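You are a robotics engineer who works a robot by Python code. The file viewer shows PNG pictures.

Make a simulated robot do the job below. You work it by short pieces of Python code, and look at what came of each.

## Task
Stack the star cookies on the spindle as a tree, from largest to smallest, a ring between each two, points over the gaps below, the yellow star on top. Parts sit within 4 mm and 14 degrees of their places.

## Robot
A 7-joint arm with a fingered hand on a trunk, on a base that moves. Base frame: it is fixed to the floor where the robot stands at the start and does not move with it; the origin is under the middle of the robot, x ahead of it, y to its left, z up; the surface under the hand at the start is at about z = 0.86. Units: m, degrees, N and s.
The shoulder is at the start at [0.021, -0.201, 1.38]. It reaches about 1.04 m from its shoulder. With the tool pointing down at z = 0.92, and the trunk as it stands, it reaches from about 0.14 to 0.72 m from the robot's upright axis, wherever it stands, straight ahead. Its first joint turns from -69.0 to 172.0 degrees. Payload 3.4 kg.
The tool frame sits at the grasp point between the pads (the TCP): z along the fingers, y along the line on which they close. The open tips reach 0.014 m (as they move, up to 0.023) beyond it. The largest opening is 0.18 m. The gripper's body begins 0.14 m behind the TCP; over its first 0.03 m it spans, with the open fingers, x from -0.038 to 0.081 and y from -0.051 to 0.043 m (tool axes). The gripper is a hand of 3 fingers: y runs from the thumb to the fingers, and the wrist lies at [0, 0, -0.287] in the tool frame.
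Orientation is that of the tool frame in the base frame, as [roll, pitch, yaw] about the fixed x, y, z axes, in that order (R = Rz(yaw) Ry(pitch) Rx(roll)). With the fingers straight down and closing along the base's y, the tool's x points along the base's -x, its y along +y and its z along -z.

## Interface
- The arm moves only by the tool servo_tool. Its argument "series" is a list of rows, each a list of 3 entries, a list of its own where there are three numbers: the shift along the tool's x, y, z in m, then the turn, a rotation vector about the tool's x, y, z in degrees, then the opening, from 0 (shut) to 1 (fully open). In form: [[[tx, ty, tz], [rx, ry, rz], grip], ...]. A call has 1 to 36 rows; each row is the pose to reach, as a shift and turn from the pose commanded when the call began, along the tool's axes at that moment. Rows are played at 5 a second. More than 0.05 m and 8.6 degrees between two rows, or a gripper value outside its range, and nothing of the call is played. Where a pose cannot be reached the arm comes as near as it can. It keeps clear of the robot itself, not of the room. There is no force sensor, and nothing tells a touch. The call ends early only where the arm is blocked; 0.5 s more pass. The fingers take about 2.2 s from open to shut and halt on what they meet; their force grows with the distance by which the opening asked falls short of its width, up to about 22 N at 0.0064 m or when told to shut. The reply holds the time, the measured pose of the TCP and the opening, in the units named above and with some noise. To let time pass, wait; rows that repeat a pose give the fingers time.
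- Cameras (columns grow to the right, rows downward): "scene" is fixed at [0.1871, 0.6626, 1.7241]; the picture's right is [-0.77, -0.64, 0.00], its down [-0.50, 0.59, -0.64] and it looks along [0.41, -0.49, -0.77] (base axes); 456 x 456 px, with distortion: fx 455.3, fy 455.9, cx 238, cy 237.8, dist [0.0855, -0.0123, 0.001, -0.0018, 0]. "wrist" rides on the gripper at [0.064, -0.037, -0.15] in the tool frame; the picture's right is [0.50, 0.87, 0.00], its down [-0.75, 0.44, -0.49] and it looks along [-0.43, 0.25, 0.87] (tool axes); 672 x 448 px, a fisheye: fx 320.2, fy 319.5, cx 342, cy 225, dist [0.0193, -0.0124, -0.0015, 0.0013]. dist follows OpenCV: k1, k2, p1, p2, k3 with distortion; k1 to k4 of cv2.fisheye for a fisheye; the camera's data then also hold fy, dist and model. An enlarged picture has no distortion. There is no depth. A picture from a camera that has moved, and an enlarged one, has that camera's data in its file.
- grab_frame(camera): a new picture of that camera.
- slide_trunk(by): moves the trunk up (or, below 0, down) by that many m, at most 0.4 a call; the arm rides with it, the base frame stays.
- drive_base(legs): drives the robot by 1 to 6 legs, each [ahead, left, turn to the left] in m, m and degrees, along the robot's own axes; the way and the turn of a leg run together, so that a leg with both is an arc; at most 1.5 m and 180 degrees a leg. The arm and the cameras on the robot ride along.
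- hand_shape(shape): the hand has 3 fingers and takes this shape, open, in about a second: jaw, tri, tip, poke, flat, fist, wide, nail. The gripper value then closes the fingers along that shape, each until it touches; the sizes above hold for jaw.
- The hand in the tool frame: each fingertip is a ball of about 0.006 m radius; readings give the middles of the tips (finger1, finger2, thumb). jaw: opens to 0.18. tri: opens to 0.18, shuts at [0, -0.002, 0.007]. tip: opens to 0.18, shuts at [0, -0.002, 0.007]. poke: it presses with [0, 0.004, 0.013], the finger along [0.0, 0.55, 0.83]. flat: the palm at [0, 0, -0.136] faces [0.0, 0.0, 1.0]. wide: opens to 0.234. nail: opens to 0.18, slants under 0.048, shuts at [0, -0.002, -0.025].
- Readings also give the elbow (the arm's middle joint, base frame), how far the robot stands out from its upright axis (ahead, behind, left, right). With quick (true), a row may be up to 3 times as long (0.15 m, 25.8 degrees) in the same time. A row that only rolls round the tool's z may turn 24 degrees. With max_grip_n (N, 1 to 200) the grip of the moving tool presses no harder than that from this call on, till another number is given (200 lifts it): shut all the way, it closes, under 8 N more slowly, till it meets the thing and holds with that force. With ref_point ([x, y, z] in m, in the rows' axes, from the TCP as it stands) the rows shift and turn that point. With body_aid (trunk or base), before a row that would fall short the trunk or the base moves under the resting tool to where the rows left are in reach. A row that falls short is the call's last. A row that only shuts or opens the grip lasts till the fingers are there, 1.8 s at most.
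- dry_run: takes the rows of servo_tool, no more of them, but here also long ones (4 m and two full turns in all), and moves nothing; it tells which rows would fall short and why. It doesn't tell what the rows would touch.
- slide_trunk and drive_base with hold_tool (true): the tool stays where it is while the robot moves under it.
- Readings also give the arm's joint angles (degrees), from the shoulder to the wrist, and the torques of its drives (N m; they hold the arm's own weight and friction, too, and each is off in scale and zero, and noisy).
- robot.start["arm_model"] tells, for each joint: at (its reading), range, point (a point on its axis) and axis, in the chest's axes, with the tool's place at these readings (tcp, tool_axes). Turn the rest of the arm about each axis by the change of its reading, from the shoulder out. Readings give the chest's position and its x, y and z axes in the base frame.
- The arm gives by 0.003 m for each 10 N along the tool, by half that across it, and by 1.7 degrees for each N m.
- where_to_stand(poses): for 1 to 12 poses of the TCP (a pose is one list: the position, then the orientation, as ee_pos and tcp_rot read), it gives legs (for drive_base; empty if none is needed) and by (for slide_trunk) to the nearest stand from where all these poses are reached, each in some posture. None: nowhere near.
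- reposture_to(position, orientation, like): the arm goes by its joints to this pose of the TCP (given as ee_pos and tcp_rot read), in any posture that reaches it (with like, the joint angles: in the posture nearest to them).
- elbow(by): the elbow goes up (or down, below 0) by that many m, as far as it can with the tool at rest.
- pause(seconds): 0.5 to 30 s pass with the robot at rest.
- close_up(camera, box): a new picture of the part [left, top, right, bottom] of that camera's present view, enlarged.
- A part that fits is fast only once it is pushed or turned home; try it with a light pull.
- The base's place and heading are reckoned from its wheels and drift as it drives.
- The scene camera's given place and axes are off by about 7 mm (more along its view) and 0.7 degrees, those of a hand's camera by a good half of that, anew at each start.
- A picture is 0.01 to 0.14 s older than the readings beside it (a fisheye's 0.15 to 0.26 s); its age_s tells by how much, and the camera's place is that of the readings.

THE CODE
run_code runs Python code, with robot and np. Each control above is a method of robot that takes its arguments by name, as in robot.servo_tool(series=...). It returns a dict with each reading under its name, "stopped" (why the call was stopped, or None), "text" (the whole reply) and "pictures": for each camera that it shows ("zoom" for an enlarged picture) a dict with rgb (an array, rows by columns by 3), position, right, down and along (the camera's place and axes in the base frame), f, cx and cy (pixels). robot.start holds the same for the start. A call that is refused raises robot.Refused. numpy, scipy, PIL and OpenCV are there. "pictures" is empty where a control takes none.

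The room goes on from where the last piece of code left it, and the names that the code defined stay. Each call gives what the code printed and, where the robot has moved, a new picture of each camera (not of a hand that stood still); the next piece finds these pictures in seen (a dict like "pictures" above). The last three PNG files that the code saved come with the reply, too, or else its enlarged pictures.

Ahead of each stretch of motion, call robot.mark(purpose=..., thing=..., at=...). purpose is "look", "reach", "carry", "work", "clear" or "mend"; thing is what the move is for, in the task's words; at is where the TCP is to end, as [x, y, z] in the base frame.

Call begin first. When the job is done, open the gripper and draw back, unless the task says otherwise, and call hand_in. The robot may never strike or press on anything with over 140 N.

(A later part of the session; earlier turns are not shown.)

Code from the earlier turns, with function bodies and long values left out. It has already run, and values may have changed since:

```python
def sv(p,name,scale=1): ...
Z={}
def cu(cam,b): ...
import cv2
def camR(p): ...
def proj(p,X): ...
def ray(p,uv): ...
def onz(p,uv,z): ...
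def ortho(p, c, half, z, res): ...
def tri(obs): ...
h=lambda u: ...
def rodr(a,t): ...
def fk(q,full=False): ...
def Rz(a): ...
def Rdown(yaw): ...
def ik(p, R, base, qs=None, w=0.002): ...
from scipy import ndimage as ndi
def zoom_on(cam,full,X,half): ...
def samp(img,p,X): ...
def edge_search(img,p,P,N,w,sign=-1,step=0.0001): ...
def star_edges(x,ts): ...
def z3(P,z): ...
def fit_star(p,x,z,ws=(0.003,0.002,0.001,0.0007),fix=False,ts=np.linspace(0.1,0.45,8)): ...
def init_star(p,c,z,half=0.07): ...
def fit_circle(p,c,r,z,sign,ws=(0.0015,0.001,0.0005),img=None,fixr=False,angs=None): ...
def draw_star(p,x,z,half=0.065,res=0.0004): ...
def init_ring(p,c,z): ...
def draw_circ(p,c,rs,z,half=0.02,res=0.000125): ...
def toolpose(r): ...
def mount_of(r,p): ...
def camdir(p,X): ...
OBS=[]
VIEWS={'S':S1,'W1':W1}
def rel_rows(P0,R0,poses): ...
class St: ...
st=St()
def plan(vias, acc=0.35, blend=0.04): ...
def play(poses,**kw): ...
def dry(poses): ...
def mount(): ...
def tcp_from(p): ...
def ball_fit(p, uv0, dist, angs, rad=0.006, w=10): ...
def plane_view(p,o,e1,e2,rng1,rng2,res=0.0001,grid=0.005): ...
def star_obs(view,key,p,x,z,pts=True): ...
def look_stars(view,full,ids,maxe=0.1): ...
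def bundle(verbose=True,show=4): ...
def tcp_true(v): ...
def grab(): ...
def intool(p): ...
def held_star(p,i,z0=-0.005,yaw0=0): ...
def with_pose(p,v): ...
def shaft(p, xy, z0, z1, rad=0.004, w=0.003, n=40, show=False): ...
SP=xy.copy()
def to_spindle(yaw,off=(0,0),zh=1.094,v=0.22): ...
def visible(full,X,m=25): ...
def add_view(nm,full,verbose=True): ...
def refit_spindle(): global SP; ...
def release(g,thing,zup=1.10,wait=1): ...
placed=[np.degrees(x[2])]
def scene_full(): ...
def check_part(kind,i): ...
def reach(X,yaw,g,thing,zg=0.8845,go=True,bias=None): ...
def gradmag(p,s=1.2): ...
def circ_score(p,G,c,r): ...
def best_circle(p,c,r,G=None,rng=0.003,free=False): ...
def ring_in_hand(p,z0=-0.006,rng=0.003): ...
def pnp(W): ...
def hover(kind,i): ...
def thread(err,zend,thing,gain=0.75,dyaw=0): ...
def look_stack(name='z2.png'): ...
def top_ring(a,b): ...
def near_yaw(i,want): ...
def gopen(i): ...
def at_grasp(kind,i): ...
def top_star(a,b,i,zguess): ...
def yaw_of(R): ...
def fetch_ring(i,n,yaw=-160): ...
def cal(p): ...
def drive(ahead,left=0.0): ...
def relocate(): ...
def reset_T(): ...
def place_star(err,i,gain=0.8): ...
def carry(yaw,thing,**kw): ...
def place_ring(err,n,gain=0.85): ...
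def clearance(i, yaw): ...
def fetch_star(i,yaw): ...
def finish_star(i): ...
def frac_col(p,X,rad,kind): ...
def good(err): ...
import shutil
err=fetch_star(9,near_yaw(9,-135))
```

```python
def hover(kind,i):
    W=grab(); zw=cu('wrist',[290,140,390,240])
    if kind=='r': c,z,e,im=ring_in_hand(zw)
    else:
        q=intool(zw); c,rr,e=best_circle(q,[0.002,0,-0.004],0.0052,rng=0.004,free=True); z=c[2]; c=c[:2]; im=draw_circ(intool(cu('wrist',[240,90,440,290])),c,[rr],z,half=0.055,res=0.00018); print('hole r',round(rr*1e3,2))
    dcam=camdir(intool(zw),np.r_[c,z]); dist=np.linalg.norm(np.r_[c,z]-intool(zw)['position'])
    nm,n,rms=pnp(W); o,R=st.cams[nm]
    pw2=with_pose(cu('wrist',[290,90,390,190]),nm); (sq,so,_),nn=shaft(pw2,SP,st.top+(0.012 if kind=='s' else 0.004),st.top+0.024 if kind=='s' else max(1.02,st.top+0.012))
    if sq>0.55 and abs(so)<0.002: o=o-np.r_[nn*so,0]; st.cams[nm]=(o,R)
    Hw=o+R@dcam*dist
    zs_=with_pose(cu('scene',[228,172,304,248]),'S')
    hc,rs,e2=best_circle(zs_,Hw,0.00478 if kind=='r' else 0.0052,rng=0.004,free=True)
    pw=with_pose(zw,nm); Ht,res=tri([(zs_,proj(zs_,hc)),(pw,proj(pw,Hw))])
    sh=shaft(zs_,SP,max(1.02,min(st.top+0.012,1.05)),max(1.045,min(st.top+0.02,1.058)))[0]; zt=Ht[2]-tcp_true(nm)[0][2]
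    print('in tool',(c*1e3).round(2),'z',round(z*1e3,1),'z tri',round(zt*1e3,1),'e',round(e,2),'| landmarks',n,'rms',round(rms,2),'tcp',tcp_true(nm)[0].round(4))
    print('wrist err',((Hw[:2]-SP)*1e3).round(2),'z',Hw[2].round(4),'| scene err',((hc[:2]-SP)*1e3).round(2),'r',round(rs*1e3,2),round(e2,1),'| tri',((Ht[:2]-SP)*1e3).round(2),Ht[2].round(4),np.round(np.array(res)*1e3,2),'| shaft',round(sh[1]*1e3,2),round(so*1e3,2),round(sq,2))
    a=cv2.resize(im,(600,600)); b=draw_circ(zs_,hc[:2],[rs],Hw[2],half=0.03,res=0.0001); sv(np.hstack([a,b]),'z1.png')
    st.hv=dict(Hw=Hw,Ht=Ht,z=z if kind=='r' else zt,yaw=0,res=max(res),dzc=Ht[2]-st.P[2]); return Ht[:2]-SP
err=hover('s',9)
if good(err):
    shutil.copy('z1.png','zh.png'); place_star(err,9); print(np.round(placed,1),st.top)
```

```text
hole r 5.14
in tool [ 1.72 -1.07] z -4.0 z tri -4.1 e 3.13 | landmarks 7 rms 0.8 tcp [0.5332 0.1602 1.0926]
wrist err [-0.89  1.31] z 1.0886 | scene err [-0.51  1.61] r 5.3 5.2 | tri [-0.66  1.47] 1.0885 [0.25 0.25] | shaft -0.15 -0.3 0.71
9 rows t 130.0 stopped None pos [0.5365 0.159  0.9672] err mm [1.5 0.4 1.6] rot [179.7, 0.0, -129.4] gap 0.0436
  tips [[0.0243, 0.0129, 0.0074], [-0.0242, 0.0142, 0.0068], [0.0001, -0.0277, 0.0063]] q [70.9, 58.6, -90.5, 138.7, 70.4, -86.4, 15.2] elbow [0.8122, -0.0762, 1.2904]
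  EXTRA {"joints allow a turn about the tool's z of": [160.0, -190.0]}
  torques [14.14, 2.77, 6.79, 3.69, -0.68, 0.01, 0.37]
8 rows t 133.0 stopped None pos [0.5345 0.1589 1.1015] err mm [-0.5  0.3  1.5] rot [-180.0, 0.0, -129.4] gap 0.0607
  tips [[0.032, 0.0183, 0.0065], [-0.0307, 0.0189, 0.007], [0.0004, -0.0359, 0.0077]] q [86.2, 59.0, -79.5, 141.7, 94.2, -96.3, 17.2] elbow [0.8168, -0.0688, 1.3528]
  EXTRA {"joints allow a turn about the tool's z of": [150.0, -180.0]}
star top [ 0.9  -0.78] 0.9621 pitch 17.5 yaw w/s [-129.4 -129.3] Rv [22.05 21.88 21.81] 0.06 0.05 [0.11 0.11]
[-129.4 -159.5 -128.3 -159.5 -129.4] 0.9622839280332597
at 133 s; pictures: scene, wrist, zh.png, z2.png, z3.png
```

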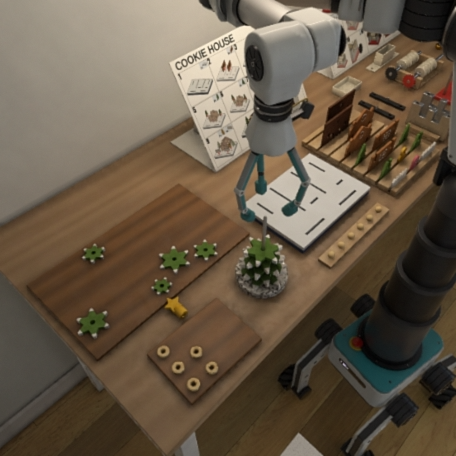

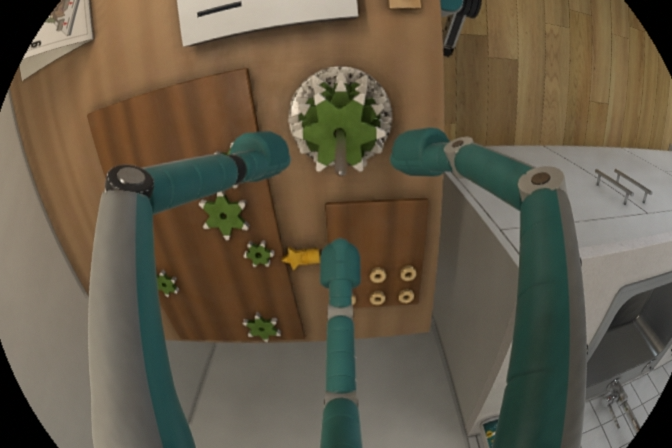

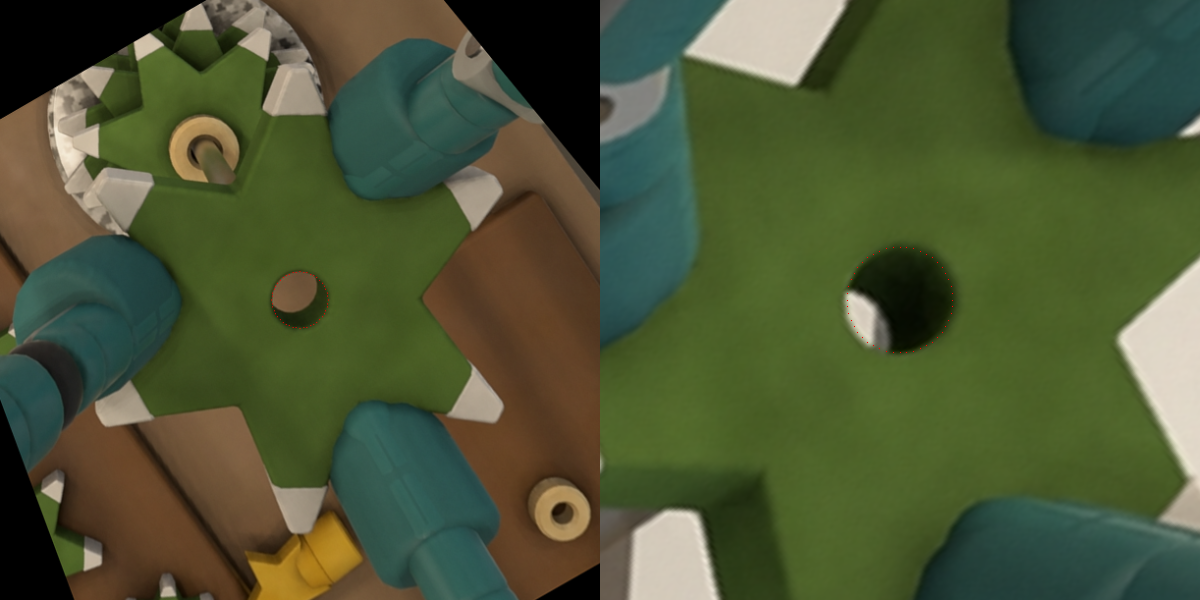

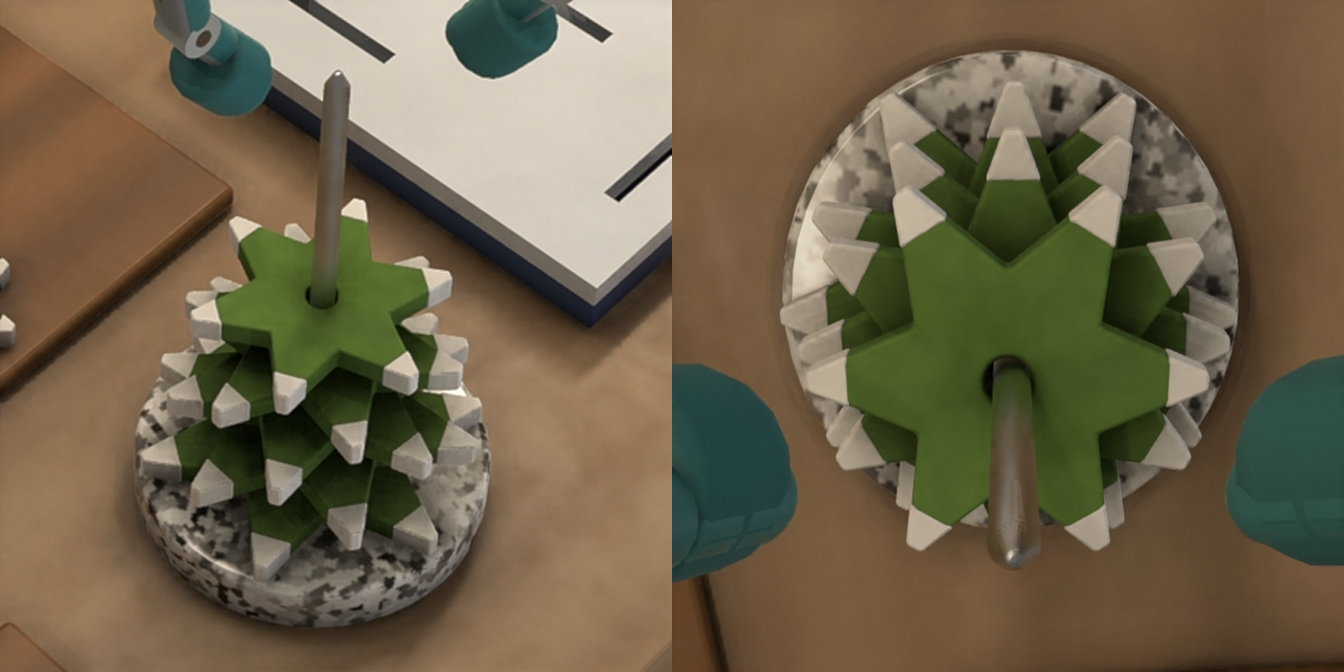

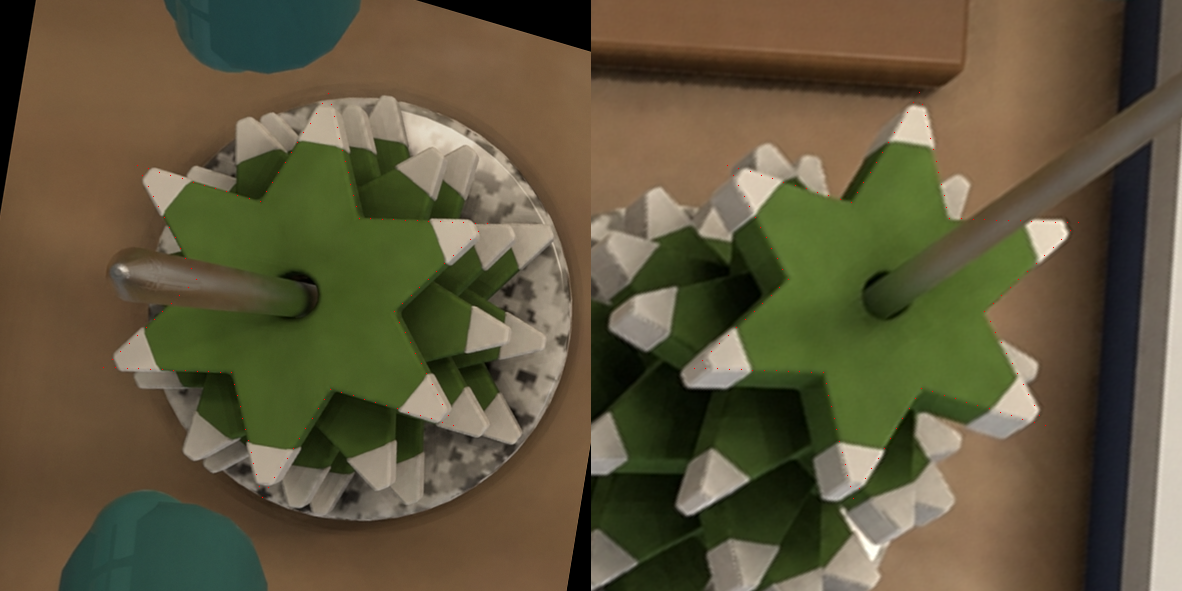

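```python
err=fetch_ring(4,5)
if good(err):
    shutil.copy('z1.png','zh.png'); X=place_ring(err,5)
```

```text
check r 4 [0.06 0.02] 0.014 True
13 rows t 136.0 stopped None pos [0.4718 0.3993 0.8857] err mm [ 1.  -0.7  1.9] rot [180.0, 0.1, -160.1] gap 0.0354
  tips [[0.0209, 0.0115, 0.006], [-0.0206, 0.0122, 0.0068], [0.0003, -0.0233, 0.0069]] q [71.0, 24.1, -91.2, 86.8, 72.5, -80.3, 29.6] elbow [0.6676, 0.0994, 1.2446]
  EXTRA {"joints allow a turn about the tool's z of": [200.0, -200.0]}
at grasp: in tool [ 1.63 -0.68] z -7.2 yaw 0 fit 5.003 torques [22.91, -1.28, 8.34, 3.62, -0.67, 0.08, 0.32]
16 rows t 140.5 stopped None pos [0.5342 0.1596 1.0909] err mm [0.1 0.2 0.9] rot [179.9, 0.2, -145.3] gap 0.0202
  tips [[0.0147, 0.0087, 0.0075], [-0.0141, 0.0075, 0.0068], [-0.0005, -0.0143, 0.0066]] q [82.7, 59.1, -80.2, 142.0, 89.9, -95.2, 32.9] elbow [0.817, -0.0697, 1.3465]
  EXTRA {"joints allow a turn about the tool's z of": [140.0, -200.0]}
in tool [ 2.17 -1.04] z -4.9 z tri -5.3 e 3.37 | landmarks 8 rms 0.59 tcp [0.5336 0.1596 1.0918]
wrist err [-0.96  0.98] z 1.0869 | scene err [-1.3   1.43] r 4.76 5.4 | tri [-0.97  1.11] 1.0865 [0.06 0.06] | shaft 0.1 0.1 0.63
9 rows t 142.8 stopped None pos [0.5348 0.1578 0.9763] err mm [-0.1 -0.6  0.5] rot [179.9, 0.2, -145.2] gap 0.0219
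  tips [[0.013, 0.0091, 0.007], [-0.0149, 0.009, 0.007], [-0.0002, -0.0139, 0.0062]] q [69.5, 58.5, -88.7, 139.1, 70.2, -87.7, 31.2] elbow [0.8137, -0.0768, 1.2904]
  EXTRA {"joints allow a turn about the tool's z of": [140.0, -200.0]}
  torques [13.94, 2.58, 6.64, 3.96, -0.56, 0.09, 0.31]
8 rows t 145.9 stopped None pos [0.5357 0.1569 1.1021] err mm [ 0.8 -1.5  2.1] rot [179.9, 0.1, -145.2] gap 0.0347
  tips [[0.0208, 0.0123, 0.0076], [-0.0207, 0.0119, 0.0073], [0.0, -0.0228, 0.0071]] q [84.2, 59.3, -78.6, 142.1, 92.7, -96.4, 33.0] elbow [0.8195, -0.0705, 1.3535]
  EXTRA {"joints allow a turn about the tool's z of": [140.0, -200.0]}
ring wall top [-0.23 -0.55] 0.9699 over star top 7.7 [0.03 0.03]
at 146 s; pictures: scene, wrist, zh.png, z1.png, z2.png
```

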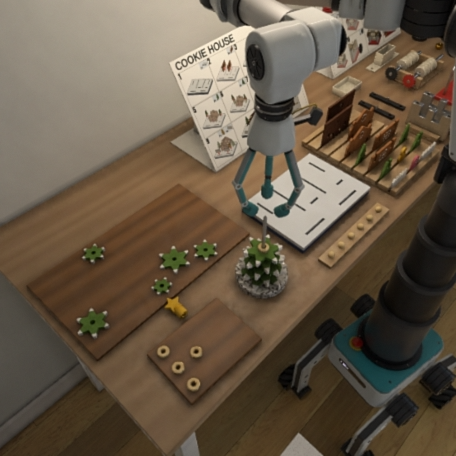

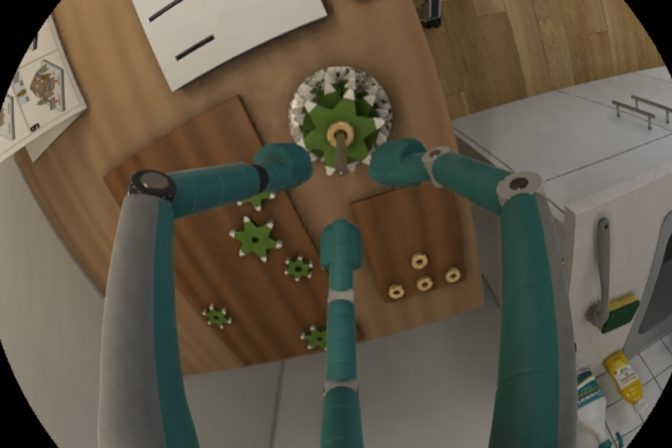

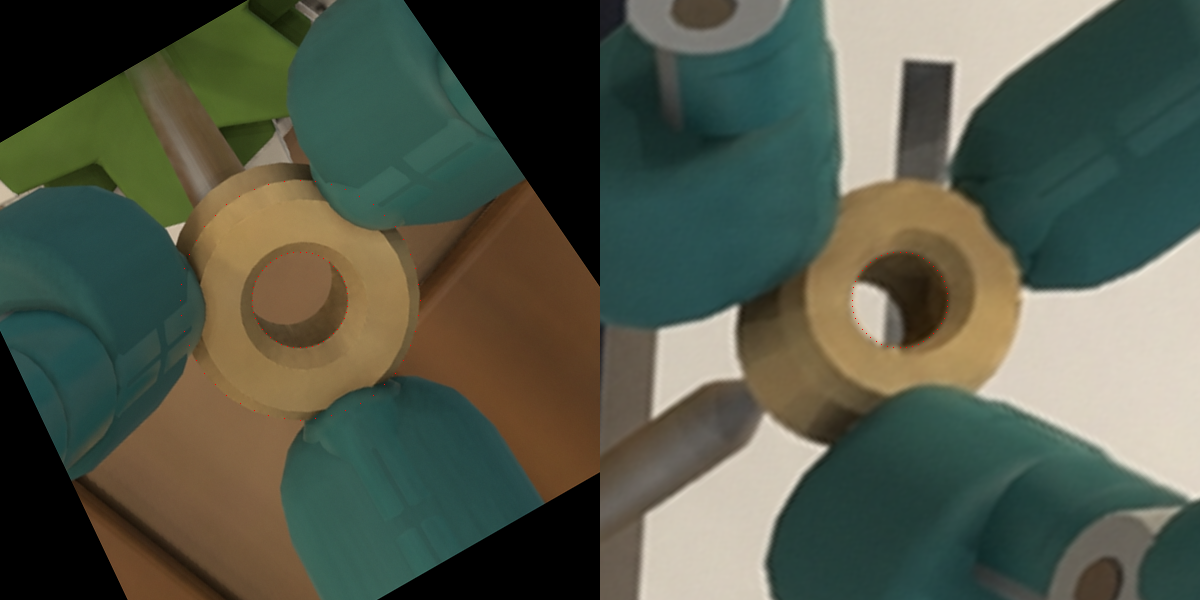

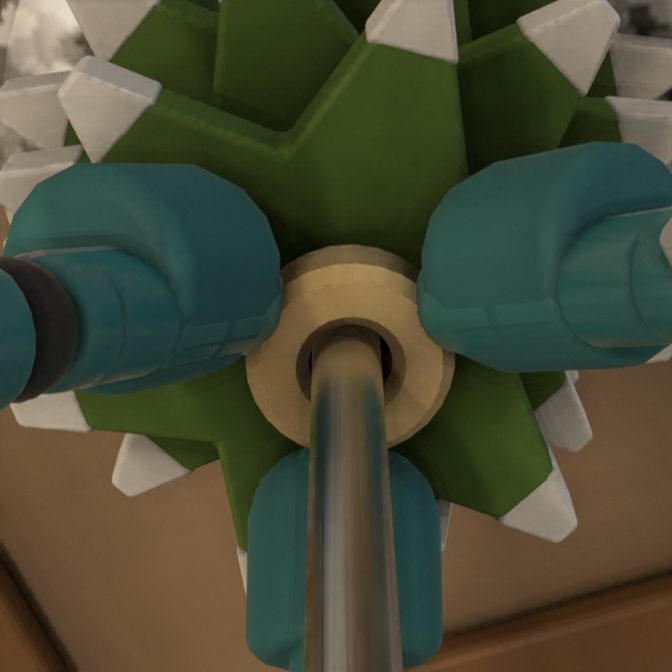

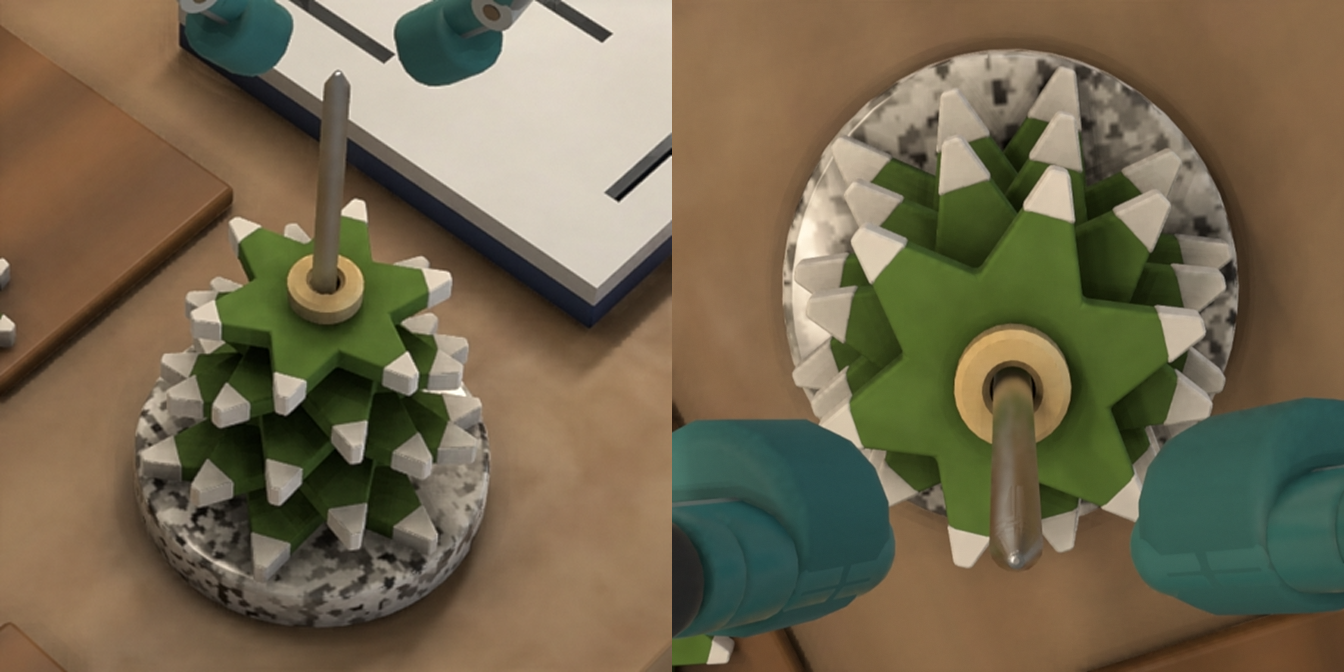

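```python
err=fetch_star(7,near_yaw(7,-160))
if good(err):
    shutil.copy('z1.png','zh.png'); place_star(err,7); print(np.round(placed,1),st.top)
```

```text
check s 7 [ 0.06 -0.07] 0.048 True
12 rows t 148.8 stopped None pos [0.7107 0.2585 0.8853] err mm [-1.3  0.1  1.5] rot [-179.9, 0.1, -161.6] gap 0.0558
  tips [[0.03, 0.0168, 0.0068], [-0.0296, 0.017, 0.0072], [-0.0001, -0.0329, 0.0067]] q [66.3, 58.4, -88.4, 104.5, 72.5, -75.4, 14.9] elbow [0.8107, -0.0782, 1.2771]
  EXTRA {"joints allow a turn about the tool's z of": [160.0, -180.0]}
at grasp: in tool [2.53 0.05] z -4.1 yaw 0.2 fit 0.026 torques [17.19, 4.03, 8.04, 2.03, -0.55, 0.13, 0.27]
15 rows t 152.8 stopped None pos [0.5359 0.1604 1.0909] err mm [0.8 1.5 0.9] rot [-179.9, 0.1, -159.6] gap 0.0408
  tips [[0.0221, 0.0131, 0.0072], [-0.0217, 0.013, 0.007], [-0.0002, -0.0248, 0.0071]] q [79.6, 58.9, -78.4, 141.6, 88.6, -96.1, 46.8] elbow [0.8159, -0.0678, 1.345]
  EXTRA {"joints allow a turn about the tool's z of": [120.0, -210.0]}
hole r 5.13
in tool [ 2.17 -0.43] z -4.0 z tri -4.8 e 3.14 | landmarks 7 rms 0.54 tcp [0.5352 0.1593 1.0937]
wrist err [0.78 0.7 ] z 1.0897 | scene err [0.5  1.68] r 5.27 5.0 | tri [1.02 0.98] 1.0888 [0. 0.] | shaft 0.1 0.15 0.53
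9 rows t 155.0 stopped None pos [0.5348 0.1592 0.9852] err mm [0.6 1.1 1.1] rot [-179.9, 0.1, -159.6] gap 0.0402
  tips [[0.0221, 0.0131, 0.0072], [-0.0234, 0.0135, 0.0068], [-0.0004, -0.0252, 0.0067]] q [67.4, 58.3, -86.3, 138.7, 70.3, -88.8, 45.0] elbow [0.8111, -0.0775, 1.295]
  EXTRA {"joints allow a turn about the tool's z of": [130.0, -220.0]}
  torques [13.99, 2.89, 6.1, 3.76, -0.59, -0.04, 0.42]
8 rows t 158.0 stopped None pos [0.5341 0.1587 1.1025] err mm [-0.1  0.6  2.5] rot [180.0, 0.1, -159.6] gap 0.0573
  tips [[0.0304, 0.0171, 0.0075], [-0.0299, 0.0173, 0.0063], [0.0002, -0.0352, 0.0073]] q [79.7, 58.9, -76.6, 141.9, 90.0, -97.2, 47.1] elbow [0.8134, -0.0689, 1.3465]
  EXTRA {"joints allow a turn about the tool's z of": [120.0, -210.0]}
star top [-0.13 -1.25] 0.9798 pitch 17.5 yaw w/s [-160.1 -160.5] Rv [20.47 20.03 20.03] 0.1 0.09 [0.54 0.54]
[-129.4 -159.5 -128.3 -159.5 -129.4 -160.1] 0.9800451460221632
at 158 s; pictures: scene, wrist, zh.png, z2.png, z3.png
```

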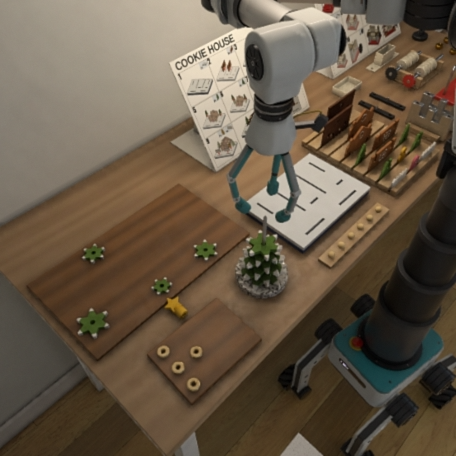

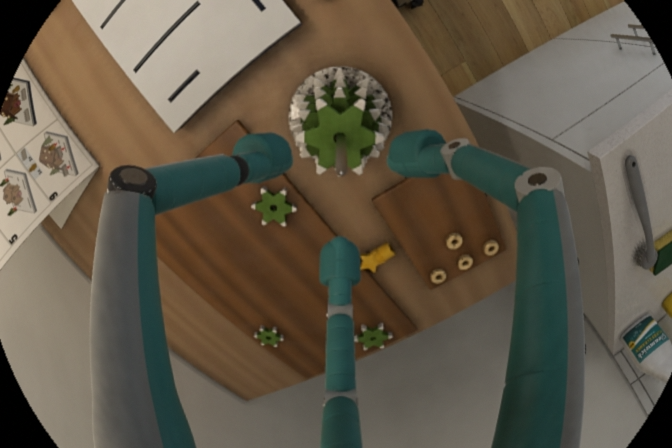

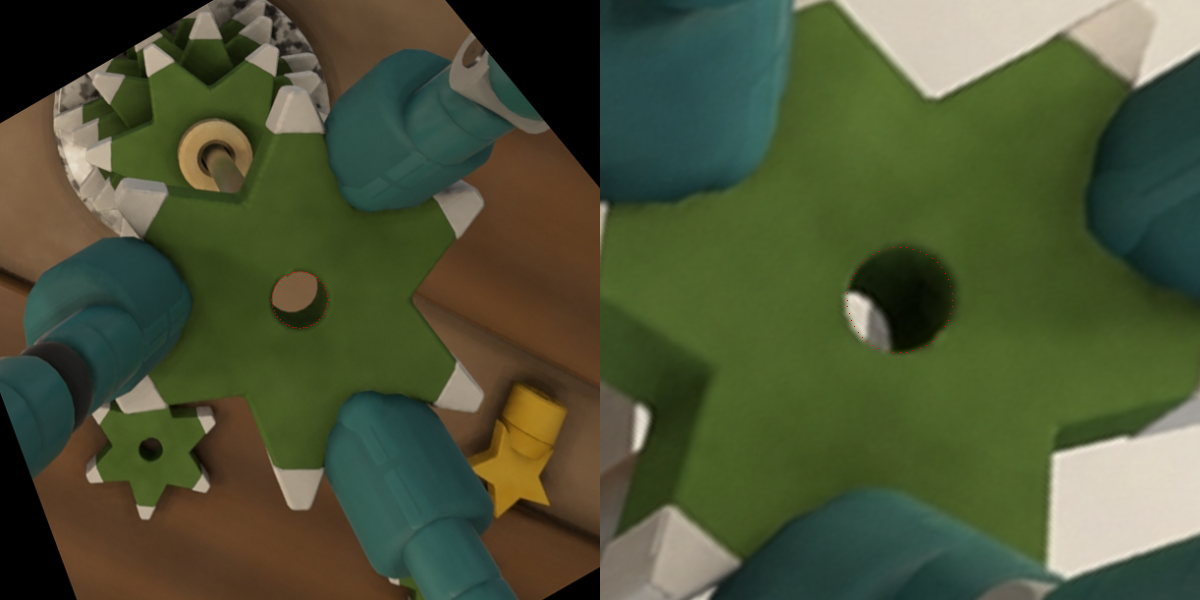

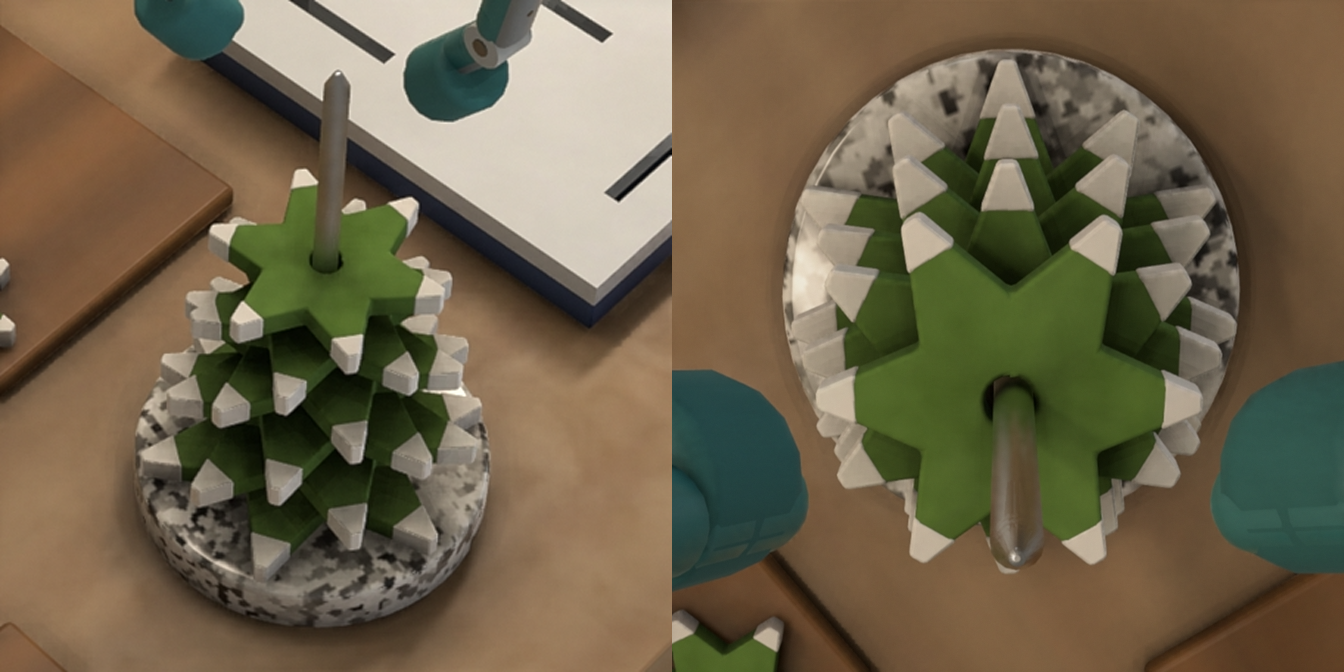

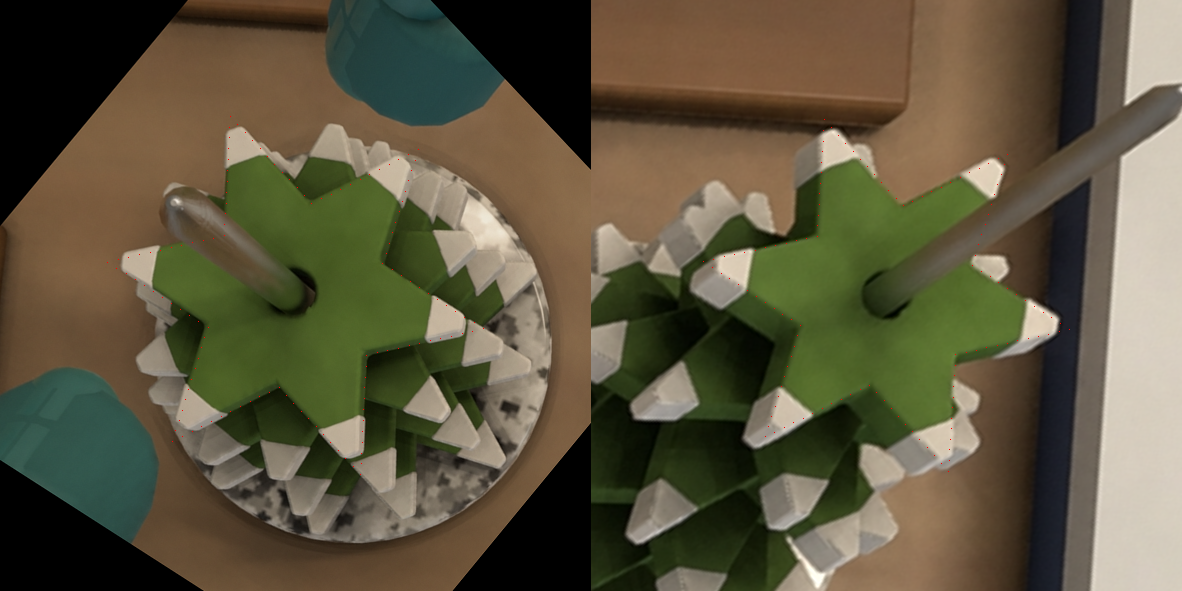

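```python
err=fetch_ring(3,6)
if good(err):
    shutil.copy('z1.png','zh.png'); X=place_ring(err,6)
```

```text
check r 3 [-0.02  0.03] 0.01 True
13 rows t 161.0 stopped None pos [0.5173 0.3953 0.8866] err mm [0.7 0.4 2.8] rot [-180.0, 0.0, -160.1] gap 0.0342
  tips [[0.0217, 0.0116, 0.0077], [-0.0209, 0.0119, 0.007], [-0.0002, -0.0242, 0.0074]] q [68.4, 27.5, -89.1, 85.4, 71.1, -79.6, 24.6] elbow [0.6876, 0.0771, 1.2492]
  EXTRA {"joints allow a turn about the tool's z of": [200.0, -200.0]}
at grasp: in tool [2.26 0.82] z -7.7 yaw 0 fit 5.142 torques [23.32, 0.15, 6.96, 2.97, -0.64, 0.09, 0.49]
16 rows t 165.3 stopped None pos [0.5332 0.1583 1.0915] err mm [-0.9 -1.1  1.5] rot [-179.9, -0.3, -145.1] gap 0.0211
  tips [[0.0134, 0.0063, 0.0067], [-0.0137, 0.0081, 0.0068], [-0.0002, -0.0149, 0.0073]] q [78.4, 58.5, -78.2, 141.6, 87.6, -96.1, 32.5] elbow [0.8185, -0.0686, 1.3498]
  EXTRA {"joints allow a turn about the tool's z of": [140.0, -200.0]}
in tool [0.86 0.02] z -4.8 z tri -3.8 e 3.36 | landmarks 6 rms 0.43 tcp [0.5326 0.1593 1.0923]
wrist err [-0.33  0.58] z 1.0875 | scene err [ 0.09 -0.48] r 4.75 5.2 | tri [-0.43  0.23] 1.0884 [0.07 0.07] | shaft 0.1 0.25 0.54
8 rows t 167.3 stopped None pos [0.5349 0.1607 0.994 ] err mm [0.4 1.5 0.5] rot [-179.9, -0.3, -145.1] gap 0.0199
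  tips [[0.0138, 0.0064, 0.0063], [-0.0137, 0.0081, 0.0068], [0.0005, -0.016, 0.0067]] q [67.3, 58.1, -85.4, 138.5, 71.1, -89.4, 30.1] elbow [0.808, -0.0765, 1.3008]
  EXTRA {"joints allow a turn about the tool's z of": [140.0, -200.0]}
  torques [14.33, 4.2, 6.36, 2.64, -0.88, -0.23, 0.44]
8 rows t 170.4 stopped None pos [0.5338 0.1582 1.1008] err mm [-0.7 -1.   0.8] rot [-179.9, -0.2, -145.1] gap 0.0344
  tips [[0.0217, 0.0124, 0.0082], [-0.0202, 0.0112, 0.0067], [0.0002, -0.0244, 0.0072]] q [79.4, 58.8, -77.1, 141.8, 89.5, -96.8, 32.5] elbow [0.8155, -0.0675, 1.3501]
  EXTRA {"joints allow a turn about the tool's z of": [140.0, -200.0]}
ring wall top [0.65 0.03] 0.988 over star top 7.9 [0.08 0.08]
at 170 s; pictures: scene, wrist, zh.png, z1.png, z2.png
```

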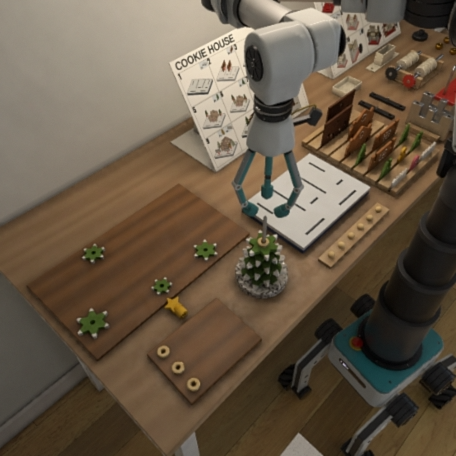

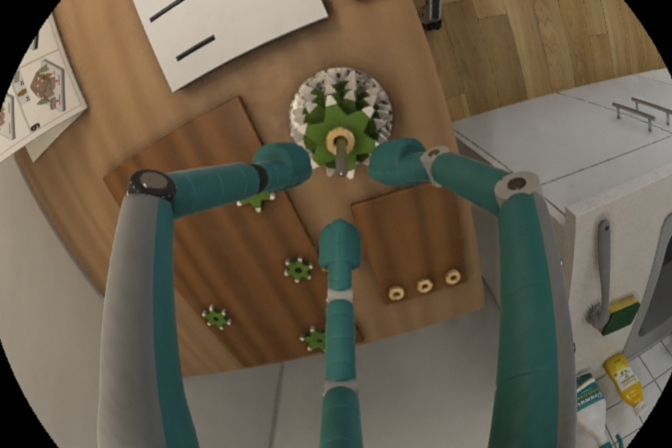

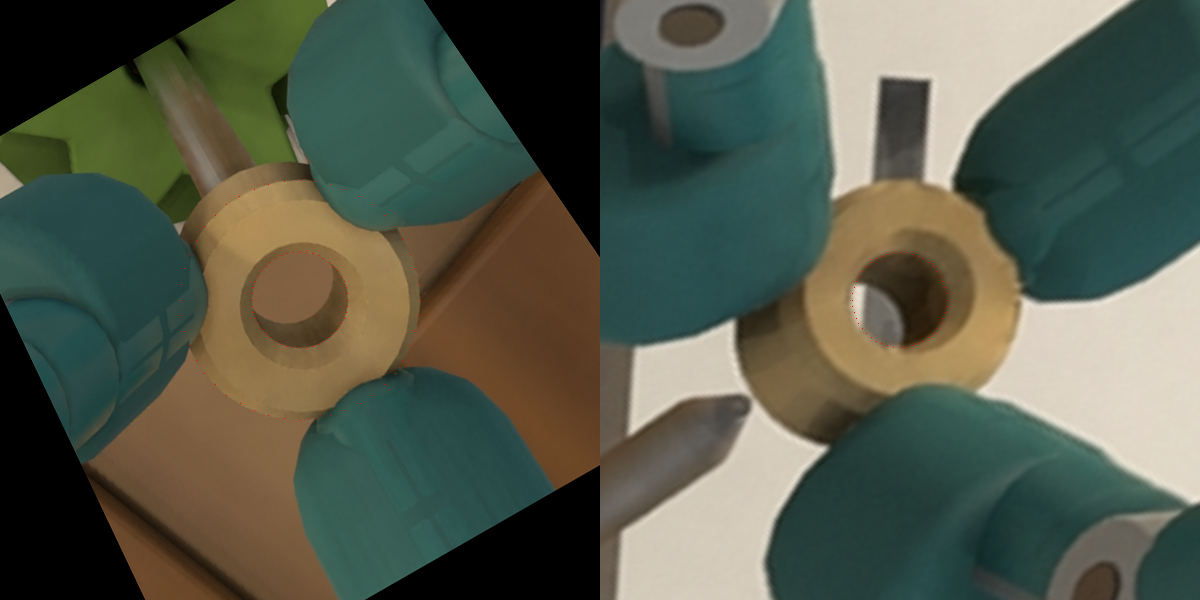

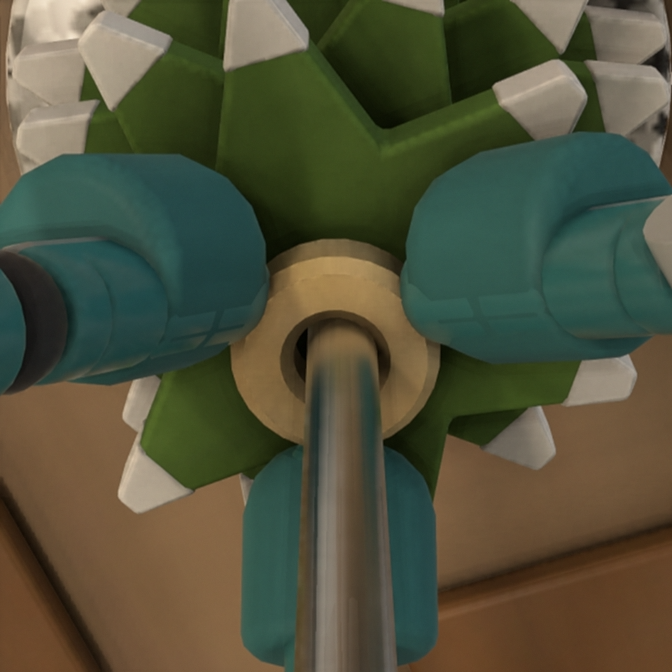

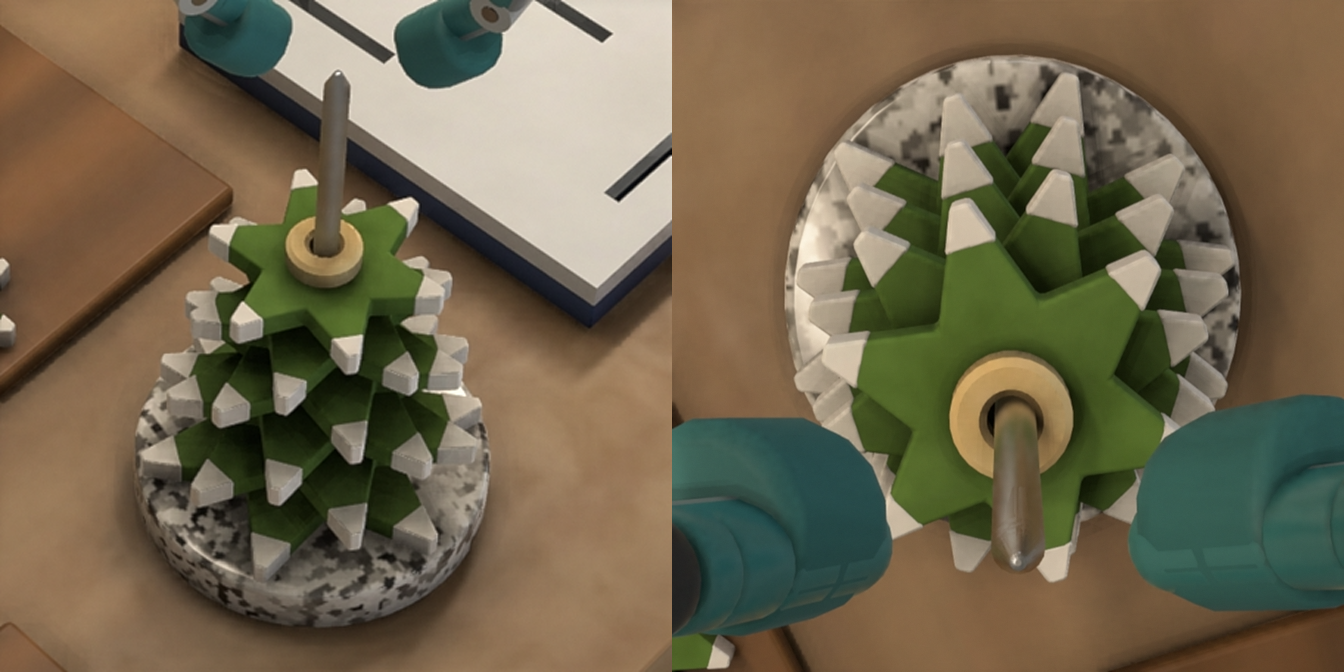

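```python
ys=with_pose(cu('scene',[140,268,216,344]),'S'); yw=with_pose(Z['wb'],'W1')
c0=[0.622,0.343]
def gridv(p,c,z,half=0.04,res=0.0001):
    return plane_view(p,np.r_[c,z],np.array([0,-1.,0]),np.array([-1.,0,0]),(-half,half),(-half,half),res=res)
sv(np.hstack([gridv(ys,c0,0.875),gridv(yw,c0,0.875)]),'z1.png')
sv(ys,'z2.png',2); sv(yw['rgb'][270:380,505:635],'z3.png',7)
```

```text
at 170 s; pictures: z1.png, z2.png, z3.png
```

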